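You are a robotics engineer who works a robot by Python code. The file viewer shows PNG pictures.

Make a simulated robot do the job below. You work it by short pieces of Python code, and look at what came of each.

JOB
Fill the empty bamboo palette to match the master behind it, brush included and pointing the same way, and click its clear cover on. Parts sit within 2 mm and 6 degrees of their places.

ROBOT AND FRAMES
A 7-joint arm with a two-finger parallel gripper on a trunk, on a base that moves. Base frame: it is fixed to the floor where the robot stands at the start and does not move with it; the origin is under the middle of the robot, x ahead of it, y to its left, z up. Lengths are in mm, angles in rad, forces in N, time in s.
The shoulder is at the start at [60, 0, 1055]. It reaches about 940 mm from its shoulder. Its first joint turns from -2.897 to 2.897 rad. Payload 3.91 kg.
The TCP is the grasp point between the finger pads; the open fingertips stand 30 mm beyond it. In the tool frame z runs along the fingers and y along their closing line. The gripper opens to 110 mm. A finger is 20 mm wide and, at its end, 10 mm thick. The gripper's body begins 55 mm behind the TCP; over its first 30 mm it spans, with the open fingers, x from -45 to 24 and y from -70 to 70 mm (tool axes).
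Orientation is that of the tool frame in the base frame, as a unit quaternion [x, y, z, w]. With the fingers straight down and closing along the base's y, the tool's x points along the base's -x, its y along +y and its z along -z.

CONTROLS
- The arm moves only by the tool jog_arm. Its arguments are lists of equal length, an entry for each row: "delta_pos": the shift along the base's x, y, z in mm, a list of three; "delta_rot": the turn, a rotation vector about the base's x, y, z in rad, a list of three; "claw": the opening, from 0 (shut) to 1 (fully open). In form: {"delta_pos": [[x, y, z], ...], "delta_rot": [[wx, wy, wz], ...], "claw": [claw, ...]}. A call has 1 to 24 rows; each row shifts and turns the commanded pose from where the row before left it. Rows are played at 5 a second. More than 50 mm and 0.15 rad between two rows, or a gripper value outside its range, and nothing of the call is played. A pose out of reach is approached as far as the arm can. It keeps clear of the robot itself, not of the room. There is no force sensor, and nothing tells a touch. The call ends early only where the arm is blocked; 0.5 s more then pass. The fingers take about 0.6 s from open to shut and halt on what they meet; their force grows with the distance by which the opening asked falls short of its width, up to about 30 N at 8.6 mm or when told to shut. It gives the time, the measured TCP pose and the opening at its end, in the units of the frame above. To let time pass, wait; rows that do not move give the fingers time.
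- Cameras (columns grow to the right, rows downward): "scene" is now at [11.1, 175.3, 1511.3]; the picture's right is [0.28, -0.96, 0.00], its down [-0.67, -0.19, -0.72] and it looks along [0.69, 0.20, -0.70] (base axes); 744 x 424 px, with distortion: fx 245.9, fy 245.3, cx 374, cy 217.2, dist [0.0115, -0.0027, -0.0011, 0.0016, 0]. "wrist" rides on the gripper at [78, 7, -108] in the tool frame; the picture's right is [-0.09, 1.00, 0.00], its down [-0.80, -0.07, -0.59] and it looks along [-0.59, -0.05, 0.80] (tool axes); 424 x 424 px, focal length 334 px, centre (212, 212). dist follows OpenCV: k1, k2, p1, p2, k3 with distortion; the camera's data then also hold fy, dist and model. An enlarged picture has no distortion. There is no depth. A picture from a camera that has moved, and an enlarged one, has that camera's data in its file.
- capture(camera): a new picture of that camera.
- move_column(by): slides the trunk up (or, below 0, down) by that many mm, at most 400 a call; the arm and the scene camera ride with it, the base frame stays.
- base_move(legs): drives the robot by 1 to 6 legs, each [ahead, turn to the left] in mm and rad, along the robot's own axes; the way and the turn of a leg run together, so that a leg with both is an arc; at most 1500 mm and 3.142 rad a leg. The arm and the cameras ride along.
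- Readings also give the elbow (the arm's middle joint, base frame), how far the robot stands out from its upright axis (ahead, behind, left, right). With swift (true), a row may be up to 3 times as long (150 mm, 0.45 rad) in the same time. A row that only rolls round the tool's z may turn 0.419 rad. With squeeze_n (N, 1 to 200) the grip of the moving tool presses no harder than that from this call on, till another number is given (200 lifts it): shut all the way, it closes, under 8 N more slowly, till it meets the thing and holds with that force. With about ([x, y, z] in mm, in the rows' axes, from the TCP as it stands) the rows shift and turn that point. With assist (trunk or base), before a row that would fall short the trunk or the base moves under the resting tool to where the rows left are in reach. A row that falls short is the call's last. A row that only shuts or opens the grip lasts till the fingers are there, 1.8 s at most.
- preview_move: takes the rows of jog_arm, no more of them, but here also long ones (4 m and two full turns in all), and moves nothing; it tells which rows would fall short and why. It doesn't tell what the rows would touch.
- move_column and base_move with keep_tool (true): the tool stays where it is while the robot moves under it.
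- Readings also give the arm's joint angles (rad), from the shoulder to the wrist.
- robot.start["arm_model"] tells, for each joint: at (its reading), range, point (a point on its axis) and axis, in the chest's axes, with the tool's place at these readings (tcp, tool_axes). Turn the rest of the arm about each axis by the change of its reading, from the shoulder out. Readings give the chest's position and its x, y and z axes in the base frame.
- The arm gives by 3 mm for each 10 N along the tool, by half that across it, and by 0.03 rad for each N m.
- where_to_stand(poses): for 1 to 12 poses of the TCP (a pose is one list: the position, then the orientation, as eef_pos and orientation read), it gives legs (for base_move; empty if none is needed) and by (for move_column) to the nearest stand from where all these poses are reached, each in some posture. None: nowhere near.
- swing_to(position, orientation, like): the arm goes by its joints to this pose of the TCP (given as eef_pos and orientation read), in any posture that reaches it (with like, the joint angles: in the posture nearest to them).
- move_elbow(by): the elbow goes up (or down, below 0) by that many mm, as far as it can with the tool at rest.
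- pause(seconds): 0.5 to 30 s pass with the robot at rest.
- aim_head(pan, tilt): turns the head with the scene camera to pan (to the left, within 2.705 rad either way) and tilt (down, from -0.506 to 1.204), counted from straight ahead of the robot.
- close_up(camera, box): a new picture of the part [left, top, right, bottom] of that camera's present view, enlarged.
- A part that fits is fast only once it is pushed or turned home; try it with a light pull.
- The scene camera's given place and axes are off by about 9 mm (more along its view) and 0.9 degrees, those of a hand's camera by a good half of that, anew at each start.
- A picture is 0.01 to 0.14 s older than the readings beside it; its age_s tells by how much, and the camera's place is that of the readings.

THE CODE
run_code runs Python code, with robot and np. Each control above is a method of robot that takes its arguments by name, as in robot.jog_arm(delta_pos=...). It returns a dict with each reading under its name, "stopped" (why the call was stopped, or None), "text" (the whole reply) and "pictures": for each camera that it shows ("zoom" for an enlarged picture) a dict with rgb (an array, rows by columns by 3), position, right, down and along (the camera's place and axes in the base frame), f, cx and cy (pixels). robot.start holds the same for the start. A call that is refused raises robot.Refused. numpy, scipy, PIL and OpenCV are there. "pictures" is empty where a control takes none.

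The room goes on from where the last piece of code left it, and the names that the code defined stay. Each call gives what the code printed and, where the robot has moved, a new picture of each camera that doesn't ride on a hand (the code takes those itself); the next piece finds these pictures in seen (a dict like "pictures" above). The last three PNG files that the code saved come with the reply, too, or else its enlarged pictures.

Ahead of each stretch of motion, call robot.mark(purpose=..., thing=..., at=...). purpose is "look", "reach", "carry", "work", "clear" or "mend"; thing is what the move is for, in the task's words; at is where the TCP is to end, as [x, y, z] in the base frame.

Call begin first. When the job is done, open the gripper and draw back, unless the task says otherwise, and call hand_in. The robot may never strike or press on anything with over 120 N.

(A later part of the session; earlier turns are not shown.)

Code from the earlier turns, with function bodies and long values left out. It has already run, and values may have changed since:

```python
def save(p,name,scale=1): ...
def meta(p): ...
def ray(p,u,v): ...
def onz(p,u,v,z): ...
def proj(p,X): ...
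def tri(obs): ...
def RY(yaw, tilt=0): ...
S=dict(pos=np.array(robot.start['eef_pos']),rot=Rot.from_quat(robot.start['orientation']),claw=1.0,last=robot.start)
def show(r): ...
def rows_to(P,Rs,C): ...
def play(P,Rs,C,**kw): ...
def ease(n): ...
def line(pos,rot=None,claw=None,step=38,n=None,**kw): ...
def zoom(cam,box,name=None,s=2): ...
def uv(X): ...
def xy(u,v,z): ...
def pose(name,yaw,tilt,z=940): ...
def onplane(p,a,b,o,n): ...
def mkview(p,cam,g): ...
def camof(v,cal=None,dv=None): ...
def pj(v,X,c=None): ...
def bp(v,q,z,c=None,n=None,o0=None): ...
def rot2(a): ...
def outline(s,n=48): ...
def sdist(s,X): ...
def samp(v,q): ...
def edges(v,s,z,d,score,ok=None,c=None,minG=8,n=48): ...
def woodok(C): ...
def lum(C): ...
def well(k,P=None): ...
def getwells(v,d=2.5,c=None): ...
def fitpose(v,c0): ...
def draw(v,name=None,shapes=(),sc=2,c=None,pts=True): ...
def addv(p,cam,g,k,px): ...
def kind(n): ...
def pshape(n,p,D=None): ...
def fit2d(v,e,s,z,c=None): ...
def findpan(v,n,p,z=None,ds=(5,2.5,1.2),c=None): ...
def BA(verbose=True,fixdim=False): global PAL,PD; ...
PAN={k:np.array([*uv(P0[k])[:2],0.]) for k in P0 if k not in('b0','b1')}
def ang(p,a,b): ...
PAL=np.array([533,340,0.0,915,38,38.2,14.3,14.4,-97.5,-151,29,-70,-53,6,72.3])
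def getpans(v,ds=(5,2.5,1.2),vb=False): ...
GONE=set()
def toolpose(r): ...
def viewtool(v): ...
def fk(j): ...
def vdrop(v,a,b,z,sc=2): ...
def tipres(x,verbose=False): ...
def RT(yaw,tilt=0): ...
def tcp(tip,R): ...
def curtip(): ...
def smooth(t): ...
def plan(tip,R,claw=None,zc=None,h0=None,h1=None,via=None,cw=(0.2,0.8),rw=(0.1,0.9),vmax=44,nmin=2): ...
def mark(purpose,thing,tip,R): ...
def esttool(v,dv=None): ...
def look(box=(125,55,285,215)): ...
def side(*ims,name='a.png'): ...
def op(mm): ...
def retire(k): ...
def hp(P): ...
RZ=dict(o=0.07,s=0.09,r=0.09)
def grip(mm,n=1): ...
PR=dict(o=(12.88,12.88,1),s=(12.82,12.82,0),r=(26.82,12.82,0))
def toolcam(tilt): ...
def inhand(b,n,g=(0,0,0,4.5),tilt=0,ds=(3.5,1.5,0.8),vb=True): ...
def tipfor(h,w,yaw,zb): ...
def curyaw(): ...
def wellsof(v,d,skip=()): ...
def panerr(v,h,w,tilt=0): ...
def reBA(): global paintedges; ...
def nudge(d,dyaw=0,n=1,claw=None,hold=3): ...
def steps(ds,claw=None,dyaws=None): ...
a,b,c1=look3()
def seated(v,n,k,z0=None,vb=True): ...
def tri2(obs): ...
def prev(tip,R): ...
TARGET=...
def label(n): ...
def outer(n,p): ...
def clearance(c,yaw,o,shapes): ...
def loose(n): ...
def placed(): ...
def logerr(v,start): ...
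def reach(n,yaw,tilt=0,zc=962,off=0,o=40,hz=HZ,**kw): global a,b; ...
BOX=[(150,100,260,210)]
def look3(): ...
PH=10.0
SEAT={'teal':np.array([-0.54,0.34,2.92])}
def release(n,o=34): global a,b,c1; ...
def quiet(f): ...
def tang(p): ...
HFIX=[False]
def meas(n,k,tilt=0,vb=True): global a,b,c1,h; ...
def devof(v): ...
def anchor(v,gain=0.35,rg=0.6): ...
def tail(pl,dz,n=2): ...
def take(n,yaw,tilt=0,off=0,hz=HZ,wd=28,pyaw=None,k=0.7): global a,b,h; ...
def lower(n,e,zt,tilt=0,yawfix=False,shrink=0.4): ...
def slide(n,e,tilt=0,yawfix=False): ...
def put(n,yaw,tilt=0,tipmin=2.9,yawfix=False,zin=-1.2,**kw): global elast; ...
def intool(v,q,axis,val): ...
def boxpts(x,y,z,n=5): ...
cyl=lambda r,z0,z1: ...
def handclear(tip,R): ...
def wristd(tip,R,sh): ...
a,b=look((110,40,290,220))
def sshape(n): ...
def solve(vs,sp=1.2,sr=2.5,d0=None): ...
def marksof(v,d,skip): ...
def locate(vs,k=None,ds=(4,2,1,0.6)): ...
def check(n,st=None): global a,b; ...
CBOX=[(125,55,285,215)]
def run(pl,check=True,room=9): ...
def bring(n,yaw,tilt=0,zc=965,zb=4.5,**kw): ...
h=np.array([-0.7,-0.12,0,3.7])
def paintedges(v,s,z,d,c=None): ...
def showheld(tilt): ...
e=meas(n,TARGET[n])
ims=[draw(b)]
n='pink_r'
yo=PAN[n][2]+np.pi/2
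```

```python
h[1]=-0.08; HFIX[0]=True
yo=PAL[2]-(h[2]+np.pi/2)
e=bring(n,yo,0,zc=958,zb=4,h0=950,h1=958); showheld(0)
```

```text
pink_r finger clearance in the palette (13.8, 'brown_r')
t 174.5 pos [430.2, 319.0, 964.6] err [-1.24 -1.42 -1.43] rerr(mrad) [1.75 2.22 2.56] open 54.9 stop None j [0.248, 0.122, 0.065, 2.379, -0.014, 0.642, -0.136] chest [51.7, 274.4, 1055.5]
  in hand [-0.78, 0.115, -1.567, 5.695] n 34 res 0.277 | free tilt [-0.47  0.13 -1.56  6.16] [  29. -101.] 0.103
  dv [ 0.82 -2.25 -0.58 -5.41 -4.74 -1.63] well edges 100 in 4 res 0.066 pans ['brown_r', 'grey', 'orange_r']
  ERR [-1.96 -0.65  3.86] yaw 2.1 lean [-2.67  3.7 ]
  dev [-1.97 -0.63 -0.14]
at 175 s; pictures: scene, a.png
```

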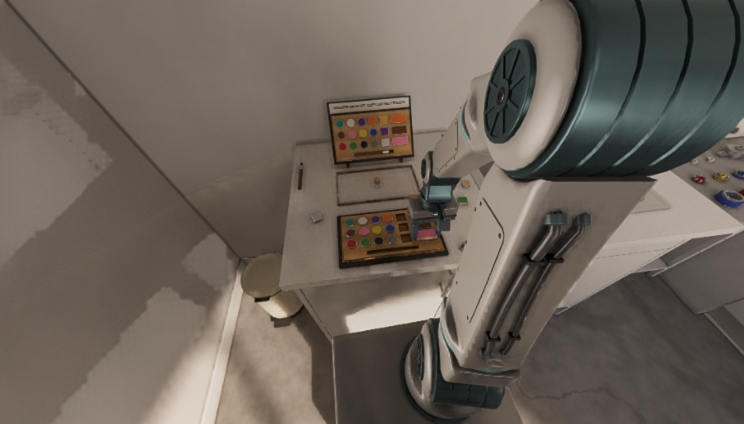

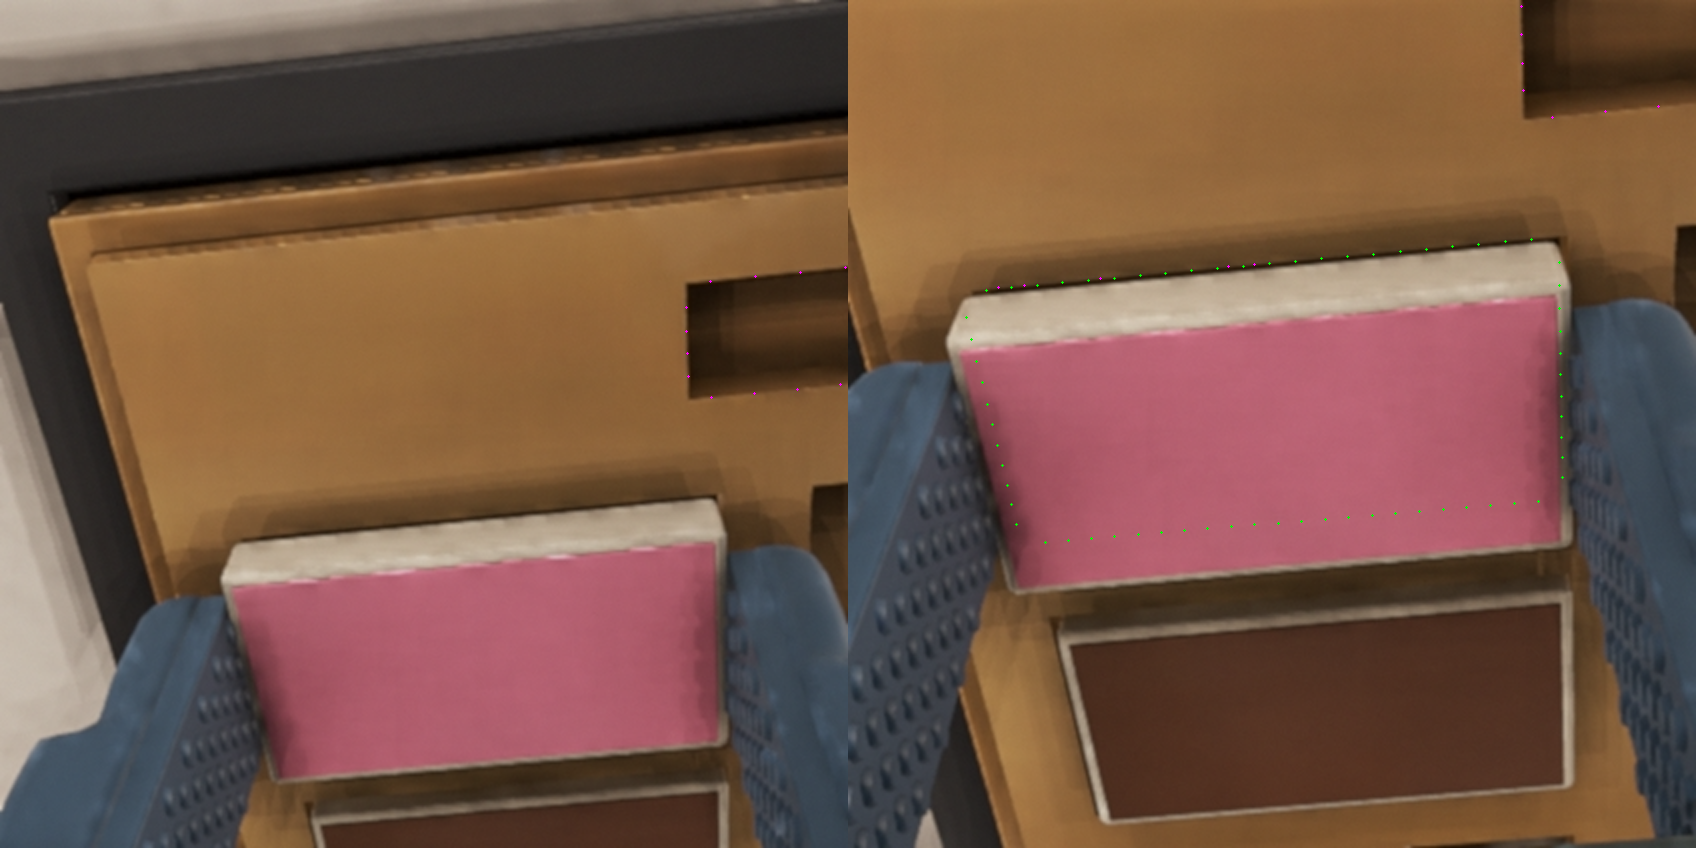

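```python
e=lower(n,e,-2.9,0,shrink=0.35); showheld(0)
```

```text
t 175.4 pos [433.4, 321.0, 959.3] err [ 0.86 -0.17  0.09] rerr(mrad) [1.99 0.24 2.56] open 54.9 stop None j [0.244, 0.14, 0.065, 2.381, -0.016, 0.621, -0.129] chest [51.9, 274.4, 1055.4]
  in hand [-0.786, 0.088, -1.565, 5.612] n 35 res 0.303 | free tilt [-0.93 -0.29 -1.52  7.8 ] [ 128. -180.] 0.072
  dv [ 1.2  -2.22 -1.28 -1.53 -3.48 -3.41] well edges 136 in 4 res 0.073 pans ['brown_r', 'grey']
  ERR [-0.03  0.2  -2.13] yaw 2.6 lean [-1.64  4.21]
  asked [1.27 0.43] unasked: tangential 0.53 radial 0.58 z 0.77
at 175 s; pictures: scene, a.png
```

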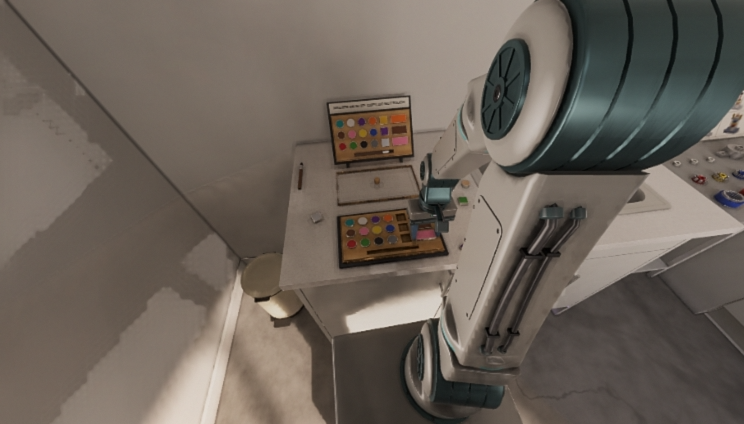

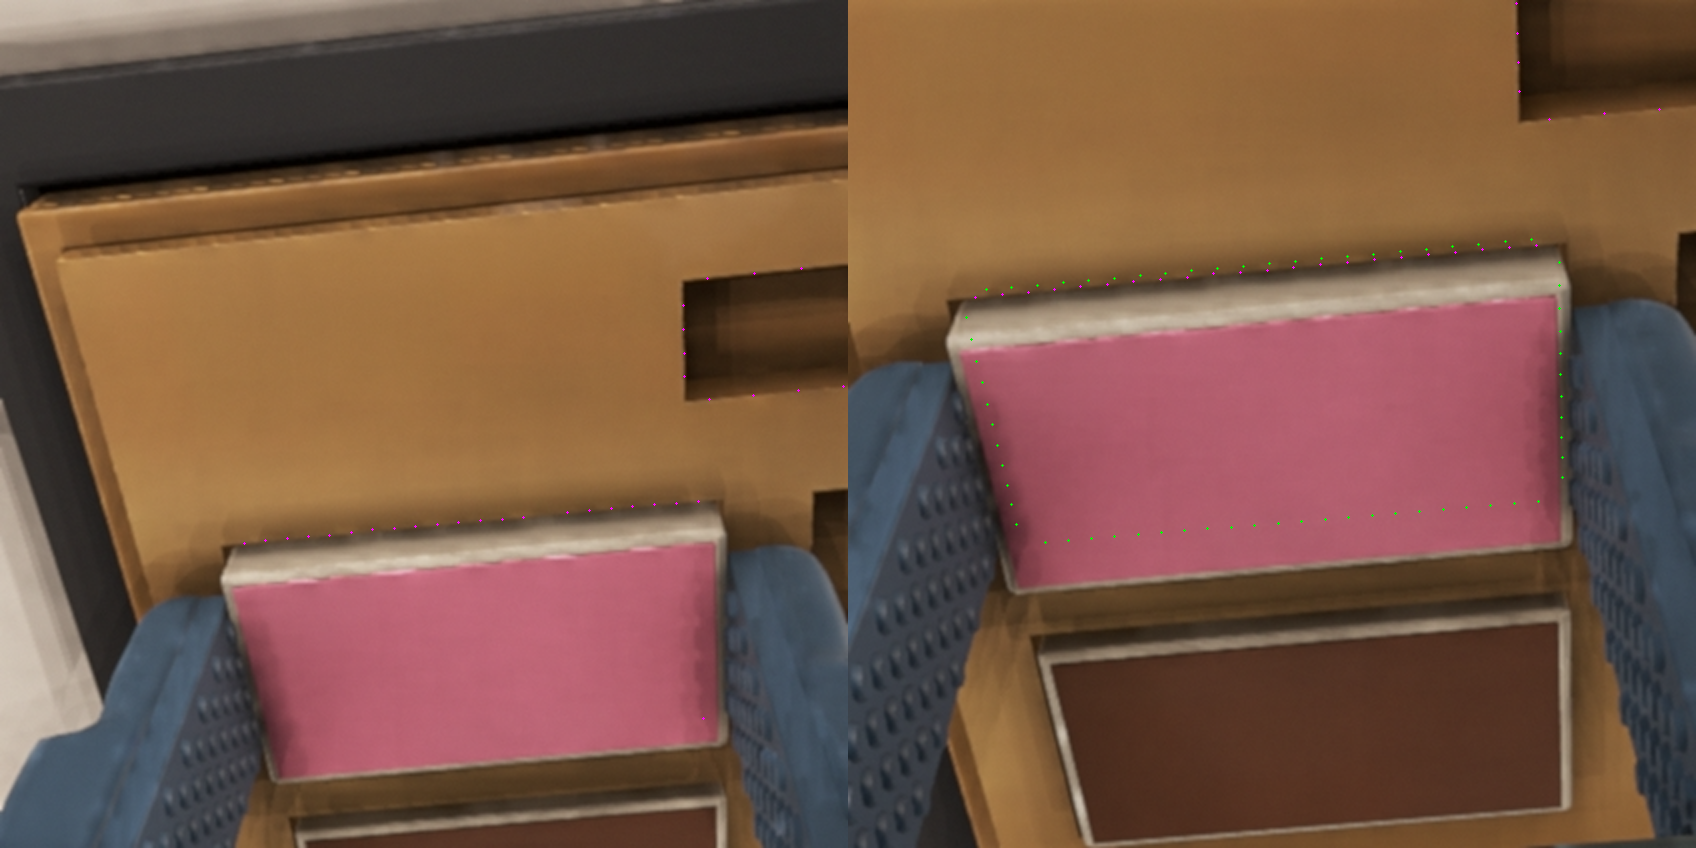

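```python
ok=release(n,62); HFIX[0]=False; ims=[draw(b)]
if ok:
    n='gold_s'; yg=PAN[n][2]+np.pi/2; CBOX[0]=(125,55,285,215); BOX[0]=(145,95,265,215)
    if reach(n,yg,zc=956,o=42,h0=952,h1=948):
        take(n,yg,hz=3.2,pyaw=0); ims.append(draw(b))
side(*ims)
```

```text
t 176.0 pos [433.3, 320.5, 959.4] err [ 0.76 -0.67  0.19] rerr(mrad) [1.99 0.24 2.56] open 62.2 stop None j [0.244, 0.14, 0.065, 2.381, -0.016, 0.621, -0.131] chest [51.7, 274.4, 1055.5]
  dv [ 0.68 -3.06 -0.83 -4.12 -2.62 -1.55] well edges 83 in 3 res 0.070 pans ['brown_r', 'grey']
  seated pink_r [-1.39  0.29  6.21] yaw 0 n 62 res 0.174 tilt [ 10. -38.]
  seen-commanded: tip [-1.53 -0.9   0.05] rot [-2.87 -4.89  1.87]
CHECK THE SEAT
at 176 s; pictures: scene, a.png
```

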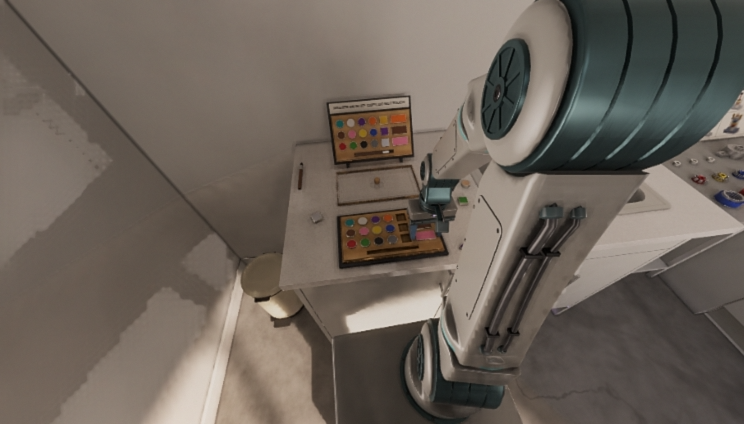

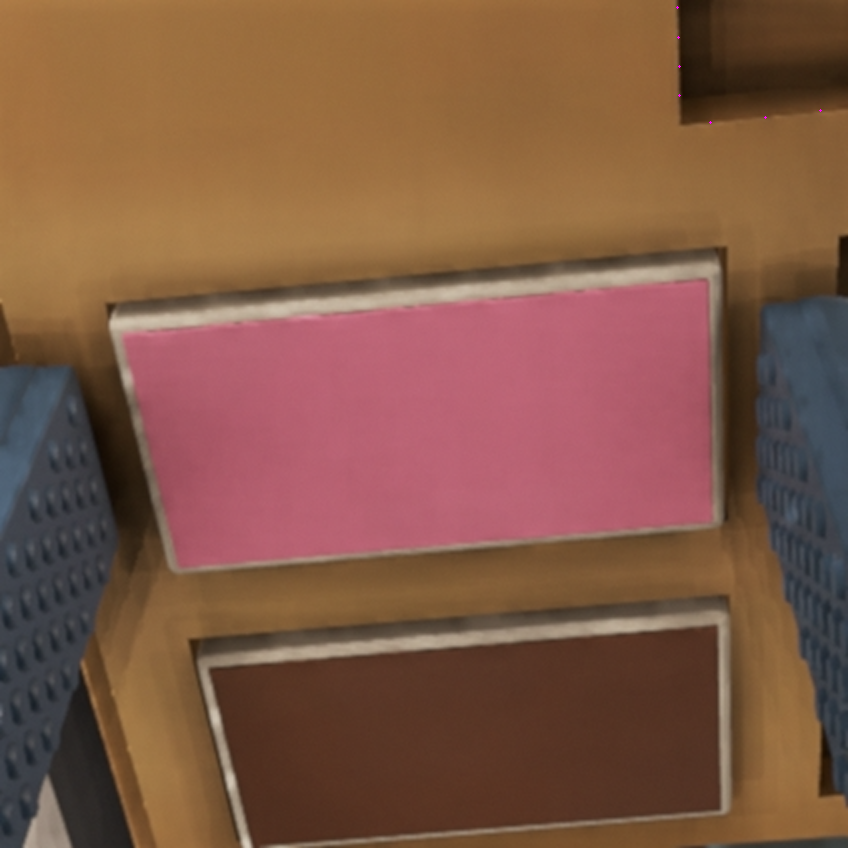

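```python
def paintedges(v,s,z,d,c=None):
    q=pj(v,np.array([[s[0]+a,s[1]+b,z] for a in(-5,0,5) for b in(-5,0,5)]),c)
    C=samp(v,q)
    if np.isnan(C).all(): return np.zeros((0,2))
    col=np.nanmedian(C,0); cn=(col+8)/np.linalg.norm(col+8)
    def ok(C):
        m=C[:3].mean(0)+8
        return np.linalg.norm(m/np.linalg.norm(m)-cn)<0.08 and 0.55<np.linalg.norm(m)/np.linalg.norm(col+8)<1.6 and not (C[-1,2]>C[-1,0]*1.25+5)
    vivid=(col.max()-col.min())>0.33*col.max() and col.max()>60
    pink=vivid and col[0]>col[2]>col[1] and col[1]>0.4*col[0]
    def sc(C):
        if pink: return np.maximum.accumulate((C[:,1]-0.8*C[:,0])/(C.sum(1)+20))*500
        if vivid and d>1.05:
            N=(C+8)/np.linalg.norm(C+8,axis=1)[:,None]; rim=np.array([.63,.575,.52])
            return np.maximum.accumulate(np.minimum(np.linalg.norm(N-N[:4].mean(0),axis=1),0.75*np.linalg.norm(rim-cn)))*400
        return np.linalg.norm(C-C[:4].mean(0),axis=1)
    return edges(v,s,z,d,sc,ok,c,minG=10,n=48 if v['f']>700 else 32)
s=SEAT['pink_r']=seated(b,'pink_r',(2,5),PAL[3]+3); ims=[]
if abs(s[2]-3)<1 and np.hypot(*s[:2])<1.3:
    n='gold_s'; yg=PAN[n][2]+np.pi/2; CBOX[0]=(125,55,285,215); BOX[0]=(145,95,265,215)
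    if reach(n,yg,zc=956,o=42,h0=952,h1=948):
        ims.append(draw(b)); take(n,yg,hz=3.2,pyaw=0); ims.append(draw(b)); side(*ims)
```

```text
seated pink_r [-0.21 -0.11  3.63] yaw 3 n 62 res 0.019 tilt [ 0. -1.]
gold_s finger clearance (58.5, 'red_r')
  room to master, wall [ 35.4 154.3]
t 178.9 pos [762.4, 301.0, 957.4] err [3.49 1.76 0.99] rerr(mrad) [ 0.47  2.79 -7.03] open 42.7 stop None j [0.367, 0.89, 0.204, 1.105, -0.171, 1.162, -1.121] chest [51.8, 274.3, 1055.5]
  pan seen - map [ 0.69  1.53 -0.  ] n 40 res 0.029 dr 0.09
  dv [-0.17 -0.64  0.26  0.85 -0.35 -0.17]
  dev [ 3.57 -0.6  -0.55] [ 0.79  2.09 -5.14]
  room to master, wall [ 30.6 155.4]
t 180.1 pos [759.5, 299.3, 944.4] err [ 2.98 -0.51 -0.19] rerr(mrad) [-0.   -0.   -7.03] open 27.0 stop None j [0.368, 0.892, 0.202, 1.136, -0.175, 1.127, -1.117] chest [51.8, 274.3, 1055.5]
  in hand [0.113, 4.877, -0.002, 4.777] n 18 res 0.033 | free tilt [ 0.38  4.35 -0.    4.27] [-1. -7.] 0.03
at 180 s; pictures: scene, a.png
```

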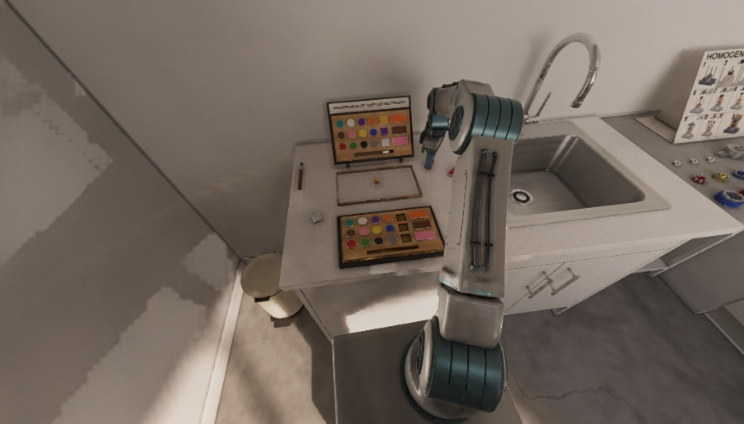

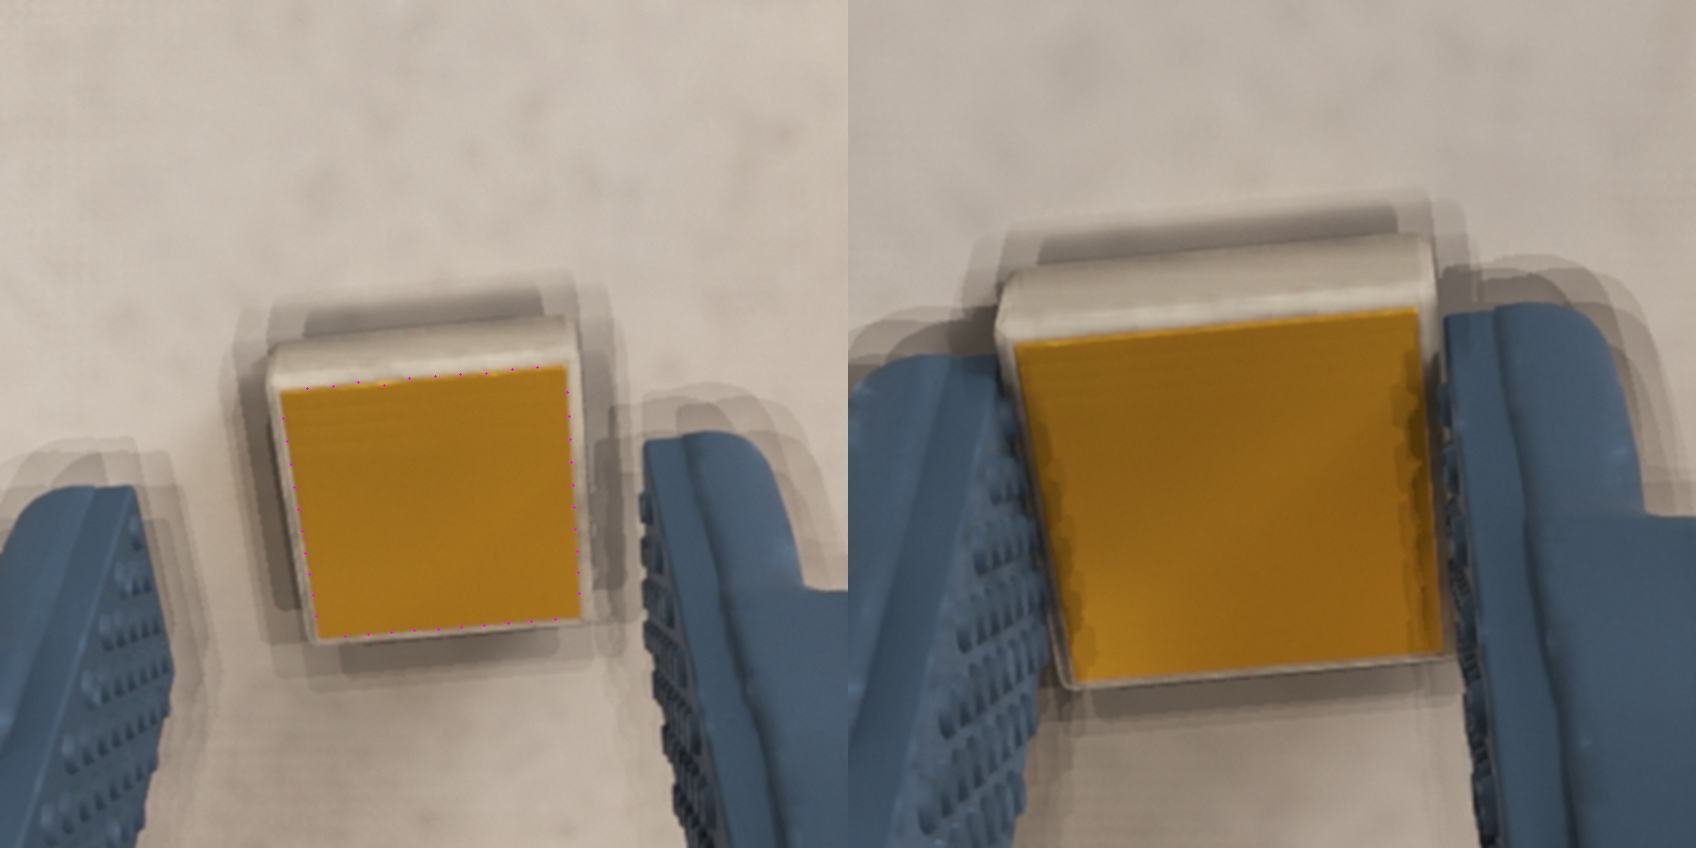

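```python
h=inhand(b,n,(0.2,-0.1,0,4.5),ds=(1.0,0.7,0.5)); draw(b,'a.png'); b['E'].pop('held');
```

```text
in hand [0.454, 0.032, -0.001, 4.177] n 40 res 0.047 | free tilt [ 0.74 -0.01  0.    3.62] [ -2. -13.] 0.017
at 180 s; pictures: a.png
```

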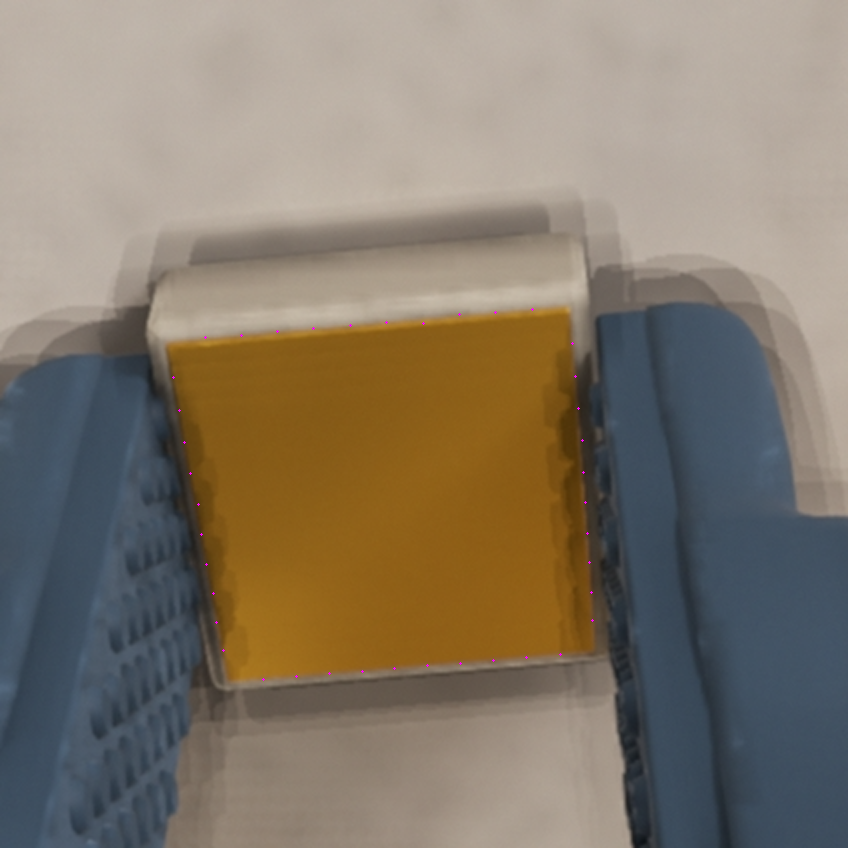

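```python
HFIX[0]=True; yq=np.pi/2+PAL[2]-h[2]
e=bring(n,yq,0,zc=958,zb=4,h0=948,h1=958); showheld(0)
if np.hypot(*e[0][:2])<3 and abs(e[1])<0.015 and e[0][2]>1.5:
    im0=draw(c1); e=lower(n,e,-2.6,0,shrink=0.4); showheld(0)
```

```text
gold_s finger clearance in the palette (14.6, 'brown_r')
  room to master, wall [ 36.5 158.1]
t 182.8 pos [495.7, 389.8, 965.1] err [ 3.08  0.12 -0.63] rerr(mrad) [-1.57  1.23 -6.85] open 27.0 stop None j [0.382, 0.3, 0.405, 2.152, -0.178, 0.721, -1.389] chest [51.8, 274.4, 1055.5]
  in hand [0.558, -0.063, 0.002, 3.912] n 40 res 0.011 | free tilt [ 0.58 -0.06  0.    3.87] [-4. -0.] 0.013
  dv [ 0.33  0.93 -0.41  1.54 -1.74 -1.11] well edges 123 in 4 res 0.068 pans ['brown_r', 'grey', 'orange_r', 'pink_r']
  ERR [ 1.11 -1.74  2.85] yaw -6.0 lean [2.63 2.41]
  dev [ 1.12 -1.72 -1.15]
t 183.8 pos [493.3, 389.6, 958.8] err [ 1.59 -0.91 -1.02] rerr(mrad) [-1.58  1.23 -8.09] open 27.0 stop None j [0.374, 0.311, 0.401, 2.159, -0.187, 0.705, -1.377] chest [51.8, 274.4, 1055.5]
  in hand [0.559, -0.054, 0.003, 3.918] n 40 res 0.017 | free tilt [ 0.57 -0.05  0.    3.91] [-0. -0.] 0.013
  dv [ 0.6  -0.11  1.57  2.11 -1.95  0.1 ] well edges 137 in 4 res 0.054 pans ['brown_r', 'grey', 'orange', 'orange_r', 'pink_r']
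  ERR [ 0.19 -0.09 -2.79] yaw -6.5 lean [1.21 1.76]
  asked [-0.66  1.05] unasked: tangential 0.59 radial -0.27 z -0.19
at 184 s; pictures: scene, a.png
```

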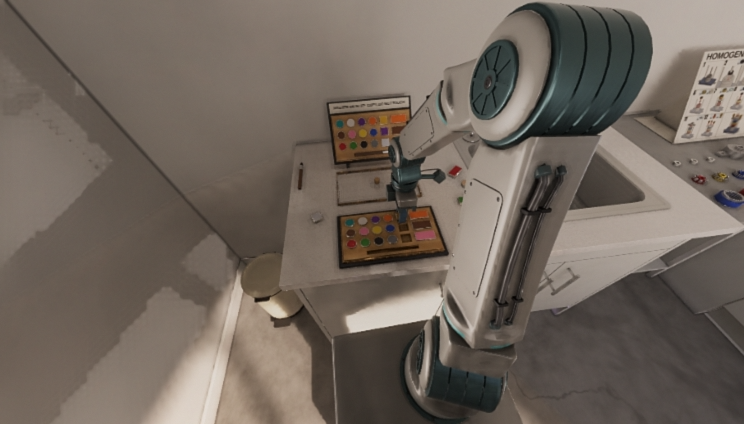

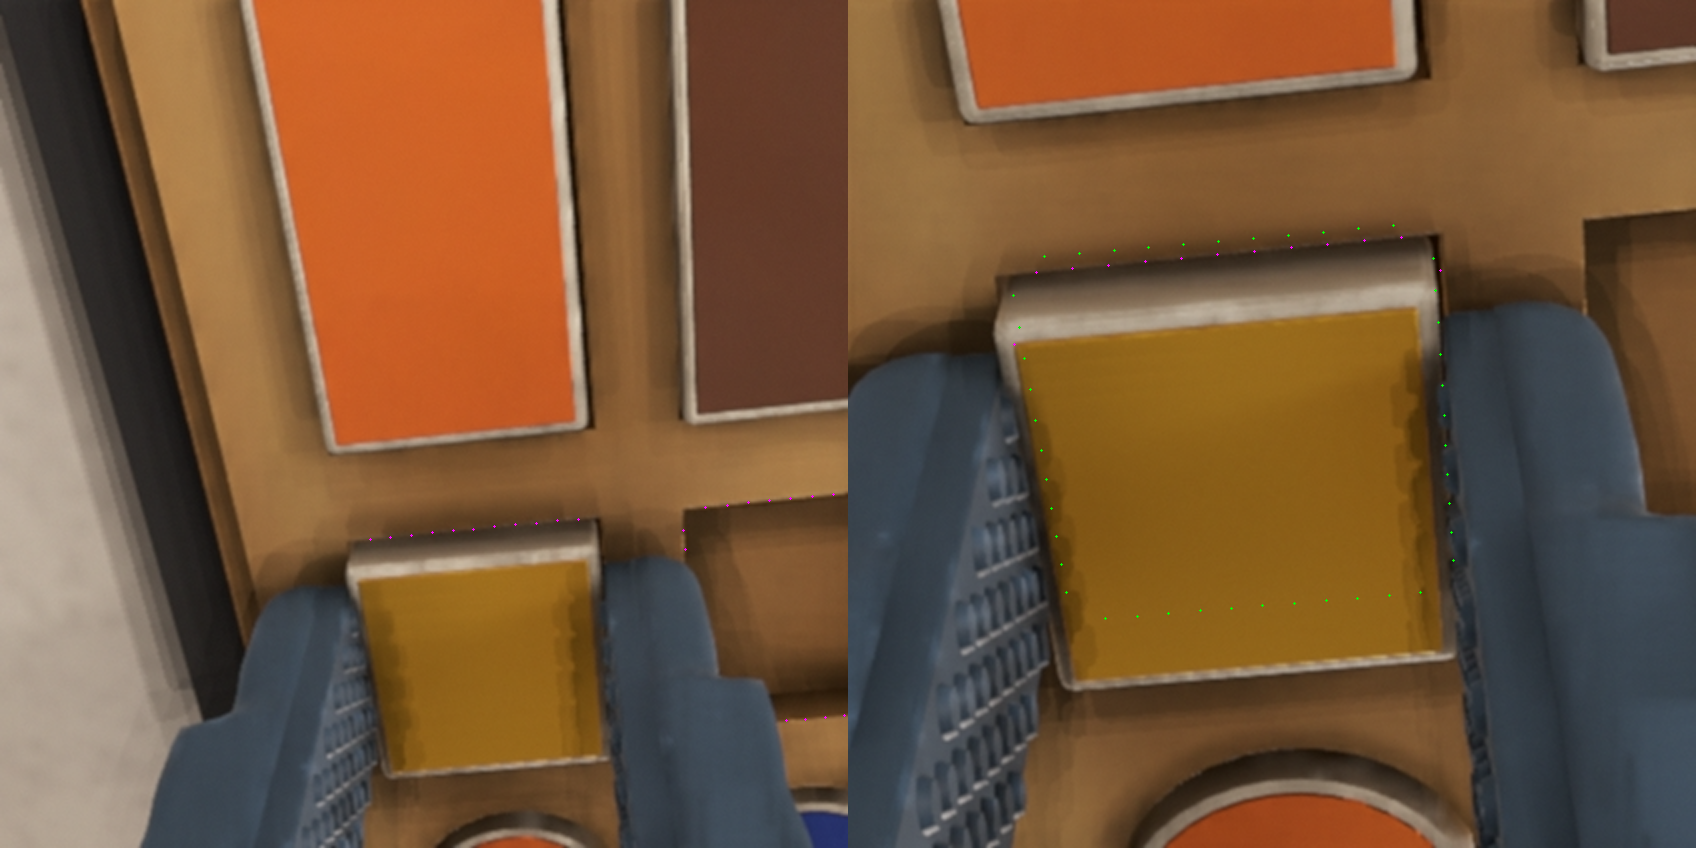

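```python
ok=release(n); HFIX[0]=False; ims=[draw(b)]
if ok:
    n='silver_s'; yg=PAN[n][2]+np.pi/2
    if reach(n,yg,zc=956,o=42,h0=952,h1=948):
        ims.append(draw(b))
side(*ims)
```

```text
t 184.3 pos [493.1, 389.7, 958.8] err [ 1.39 -0.81 -1.02] rerr(mrad) [-1.57  1.23 -6.85] open 34.0 stop None j [0.374, 0.311, 0.401, 2.159, -0.187, 0.705, -1.377] chest [51.7, 274.4, 1055.5]
  dv [ 0.31 -0.28  1.63  1.8  -1.91  0.41] well edges 102 in 3 res 0.053 pans ['brown_r', 'grey', 'orange', 'orange_r', 'pink_r']
  seated gold_s [0.42 0.07 3.16] yaw -2 n 40 res 0.011 tilt [5. 0.]
  seen-commanded: tip [ 0.96 -1.08 -1.02] rot [-1.51  1.35 -6.65]
silver_s finger clearance (99, '')
t 186.6 pos [480.6, 644.7, 954.5] err [ 2.76 -2.04 -1.91] rerr(mrad) [-0.86 -1.81  2.44] open 42.3 stop None j [-0.099, 0.59, 0.52, 1.765, -0.368, 0.885, -1.194] chest [51.7, 274.5, 1055.5]
  pan seen - map [-0.46  0.18 -0.02] n 29 res 0.084 dr 0.31
  dv [-0.28 -0.53  3.29  0.44  0.25  0.37]
  dev [ 2.98 -2.2  -3.93] [-3.23 -0.79  3.28]
at 187 s; pictures: scene, a.png
```

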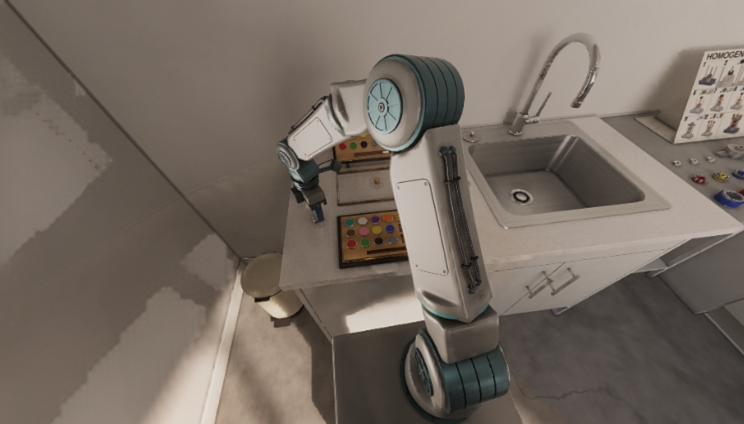

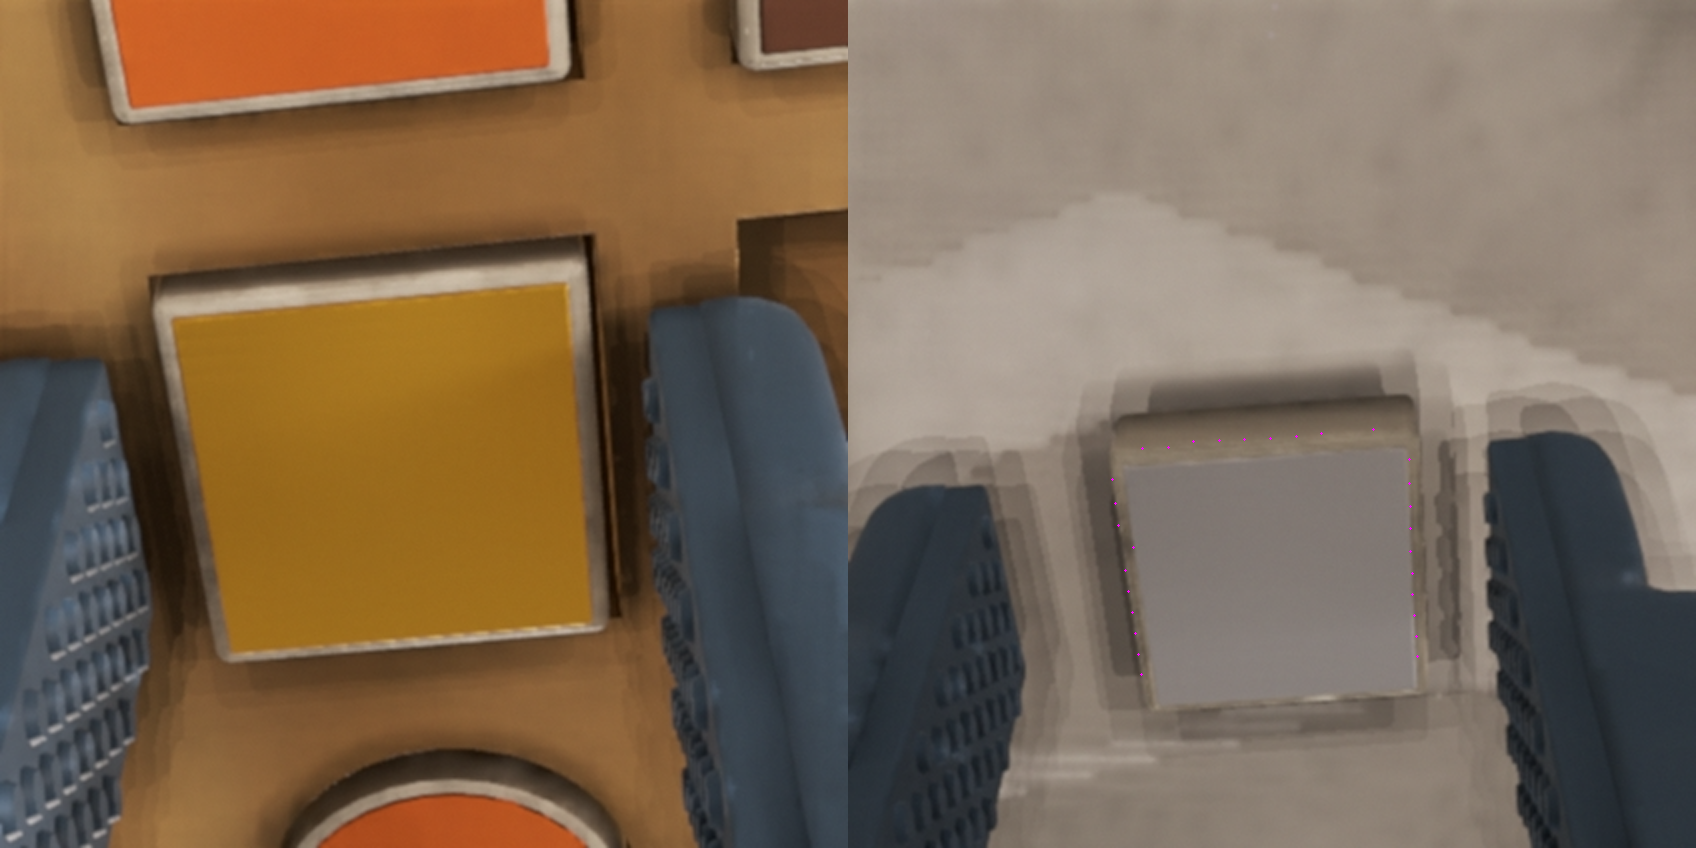

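```python
import inspect
a,b=look(CBOX[0])
from PIL import Image
Image.fromarray(b['rgb'] if 'rgb' in b else b['img']).save('/tmp/zb.png') if ('rgb' in b or 'img' in b) else None
print(b.keys(), CBOX, BOX)
print({k:(v if not hasattr(v,'shape') or v.size<20 else v.shape) for k,v in b.items()})
print(curtip(), esttool(a), toolcam(0))
side(draw(a),draw(b))
```

```text
dict_keys(['rgb', 'f', 'cx', 'cy', 'o', 'R', 'cam', 'g', 'E']) [(125, 55, 285, 215)] [(145, 95, 265, 215)]
{'rgb': (424, 424, 3), 'f': 886.4, 'cx': 230.6, 'cy': 416.0, 'o': array([ 662.17,  417.35, 1063.9 ]), 'R': array([[-0.95, -0.26, -0.19],
       [-0.32,  0.76,  0.56],
       [-0.  ,  0.59, -0.81]]), 'cam': 'wrist', 'g': 113, 'E': {}}
[634.02 494.59 926.41] (array([637.21, 491.01, 955.48]), array([[ 0.4 , -0.92,  0.  ],
       [-0.92, -0.4 , -0.  ],
       [ 0.  ,  0.  , -1.  ]])) (array([-75.  ,  11.21, 141.27]), array([[ 0.09,  0.8 ,  0.6 ],
       [ 1.  , -0.08, -0.05],
       [ 0.01,  0.6 , -0.8 ]]))
at 187 s; pictures: zb.png, a.png
```

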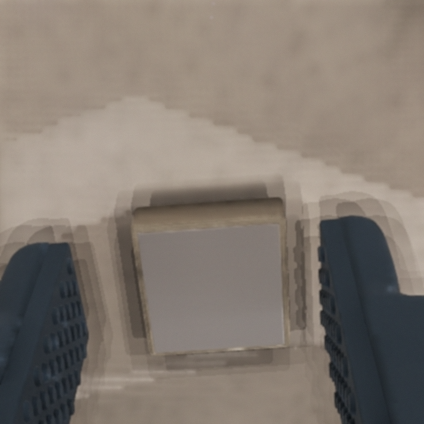

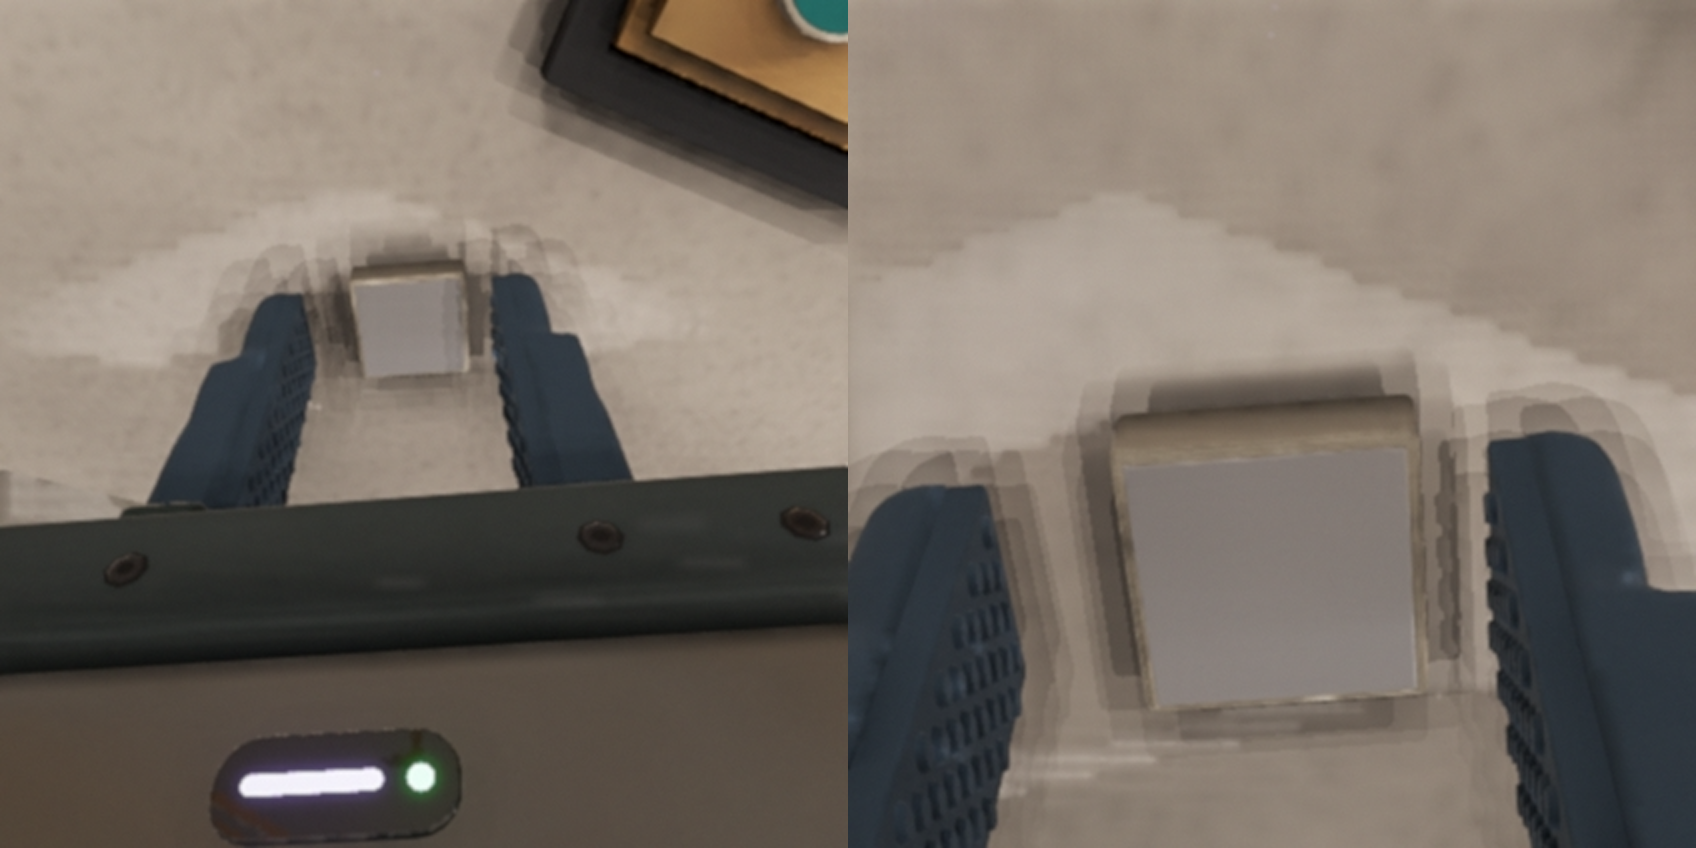

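```python
from scipy.optimize import least_squares
print(pshape('silver_s',[0,0,0]), outer('silver_s',[0,0,0]), PH)
def fitcorn(b,Q,hs,c,g):
    Q=np.array(Q,float)
    def mod(x):
        L=np.array([[-1,-1],[-1,1],[1,1],[1,-1]])*hs
        X=np.c_[L@rot2(x[2]).T+x[:2],np.full(4,x[3])]
        return pj(b,X,c)
    q0=mod(g); idx=[np.argmin(np.linalg.norm(q0-q,axis=1)) for q in Q]
    r=least_squares(lambda x:(mod(x)[idx]-Q).ravel(),g)
    return r.x,r.fun
hs=pshape('silver_s',[0,0,0])[3]
Q=np.array([(277,465),(558,449),(569,690),(308,705)])/2
x,res=fitcorn(b,Q,hs,toolcam(0),np.array([0,0,0,-7.])); print(x,res)
for z in(-9,-8,-7,-6,-5):
    X=np.array([bp(b,q,z,toolcam(0)) for q in Q]).reshape(4,-1); print(z,X.mean(0),[round(np.linalg.norm(X[i]-X[(i+1)%4]),2) for i in range(4)])
print(inhand(b,'silver_s',x,0,ds=(1.0,0.7,0.5))); side(draw(b))
```

```text
(0, 0, 0, np.float64(12.73780452619868), np.float64(12.73780452619868), 0) (0, 0, 0, 14, 14, False) 10.0
[ 5.63  2.06 -0.03 -5.9 ] [-0.46  0.56  0.86 -0.3  -0.75 -0.16  0.31 -0.13]
-9 [ 7.33  1.88 -9.  ] [np.float64(25.76), np.float64(26.01), np.float64(26.23), np.float64(26.14)]
-8 [ 6.78  1.94 -8.  ] [np.float64(25.58), np.float64(25.84), np.float64(26.05), np.float64(25.97)]
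-7 [ 6.23  2.   -7.  ] [np.float64(25.41), np.float64(25.67), np.float64(25.88), np.float64(25.8)]
-6 [ 5.69  2.06 -6.  ] [np.float64(25.24), np.float64(25.49), np.float64(25.7), np.float64(25.62)]
-5 [ 5.14  2.12 -5.  ] [np.float64(25.07), np.float64(25.32), np.float64(25.53), np.float64(25.45)]
  in hand [5.206, 1.984, -0.021, -4.525] n 35 res 0.07 | free tilt [ 5.4   1.99 -0.03 -4.95] [-21.  -9.] 0.07
[ 5.21  1.98 -0.02 -4.52]
at 187 s; pictures: a.png
```

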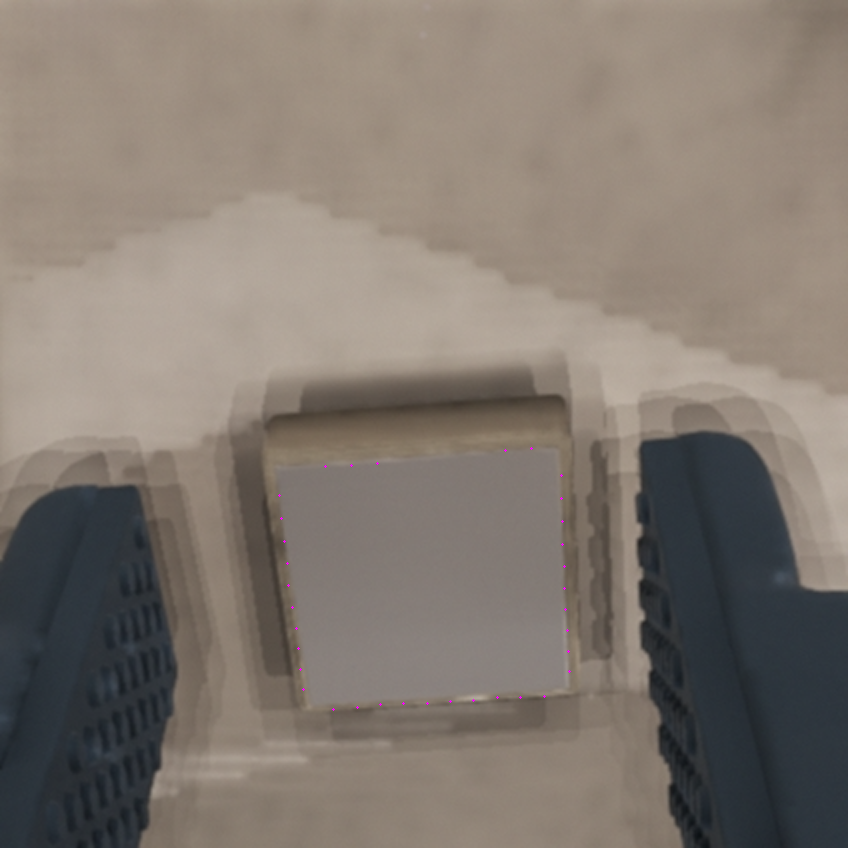

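```python
n='silver_s'
R0=S['rot']; print(yg)
yg2=yg-0.025
c=curtip()[:2]+rot2(yg)@[5.3,2.0]
tipg=np.r_[c,curtip()[2]-9.4]
mark('reach',label(n),tipg,RT(yg2,0))
P,Rs,C=plan(tipg,RT(yg2,0),op(36),nmin=2)
print([np.round(p,1) for p in P])
run((P+[P[-1]],Rs+[Rs[-1]],C+[op(23)]))
a,b=look(BOX[0]); print(S['last']['opening'])
h=inhand(b,n,(0,-0.1,0,3.4),0,ds=(1.5,1.0,0.7,0.5)); print(h); side(draw(a),draw(b)); b['E'].pop('held',None); GONE.add(n)
```

```text
1.9801200993340236
[array([477.8, 646.8, 956.3]), array([477.7, 646.8, 956.1]), array([477.5, 646.9, 955.8]), array([477.4, 647. , 955.5]), array([477.2, 647.1, 955.1]), array([477. , 647.3, 954.7]), array([476.7, 647.4, 954.3]), array([476.5, 647.5, 953.8]), array([476.2, 647.7, 953.3]), array([475.9, 647.8, 952.8]), array([475.7, 648. , 952.2]), array([475.4, 648.2, 951.7]), array([475.1, 648.3, 951.2]), array([474.8, 648.5, 950.6]), array([474.6, 648.7, 950.1]), array([474.3, 648.8, 949.6]), array([474.1, 648.9, 949.1]), array([473.8, 649.1, 948.7]), array([473.6, 649.2, 948.3]), array([473.4, 649.3, 947.9]), array([473.3, 649.4, 947.6]), array([473.1, 649.5, 947.3]), array([473. , 649.6, 947.1]), array([472.9, 649.6, 947. ])]
t 191.4 pos [476.1, 648.8, 950.0] err [ 3.16 -0.8   2.99] rerr(mrad) [-0.99 -8.43  4.96] open 37.0 stop None j [0.264, 0.88, 1.148, 1.773, -0.908, 1.119, -3.007] chest [51.6, 273.5, 1054.9]
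t 192.4 pos [475.8, 649.0, 950.5] err [ 2.86 -0.6   3.49] rerr(mrad) [-3.14 -2.48  4.96] open 22.8 stop None j [0.265, 0.883, 1.15, 1.768, -0.902, 1.124, -3.014] chest [51.4, 273.3, 1055.0]
22.8
inhand: few edges 10
None
at 192 s; pictures: scene, a.png
```

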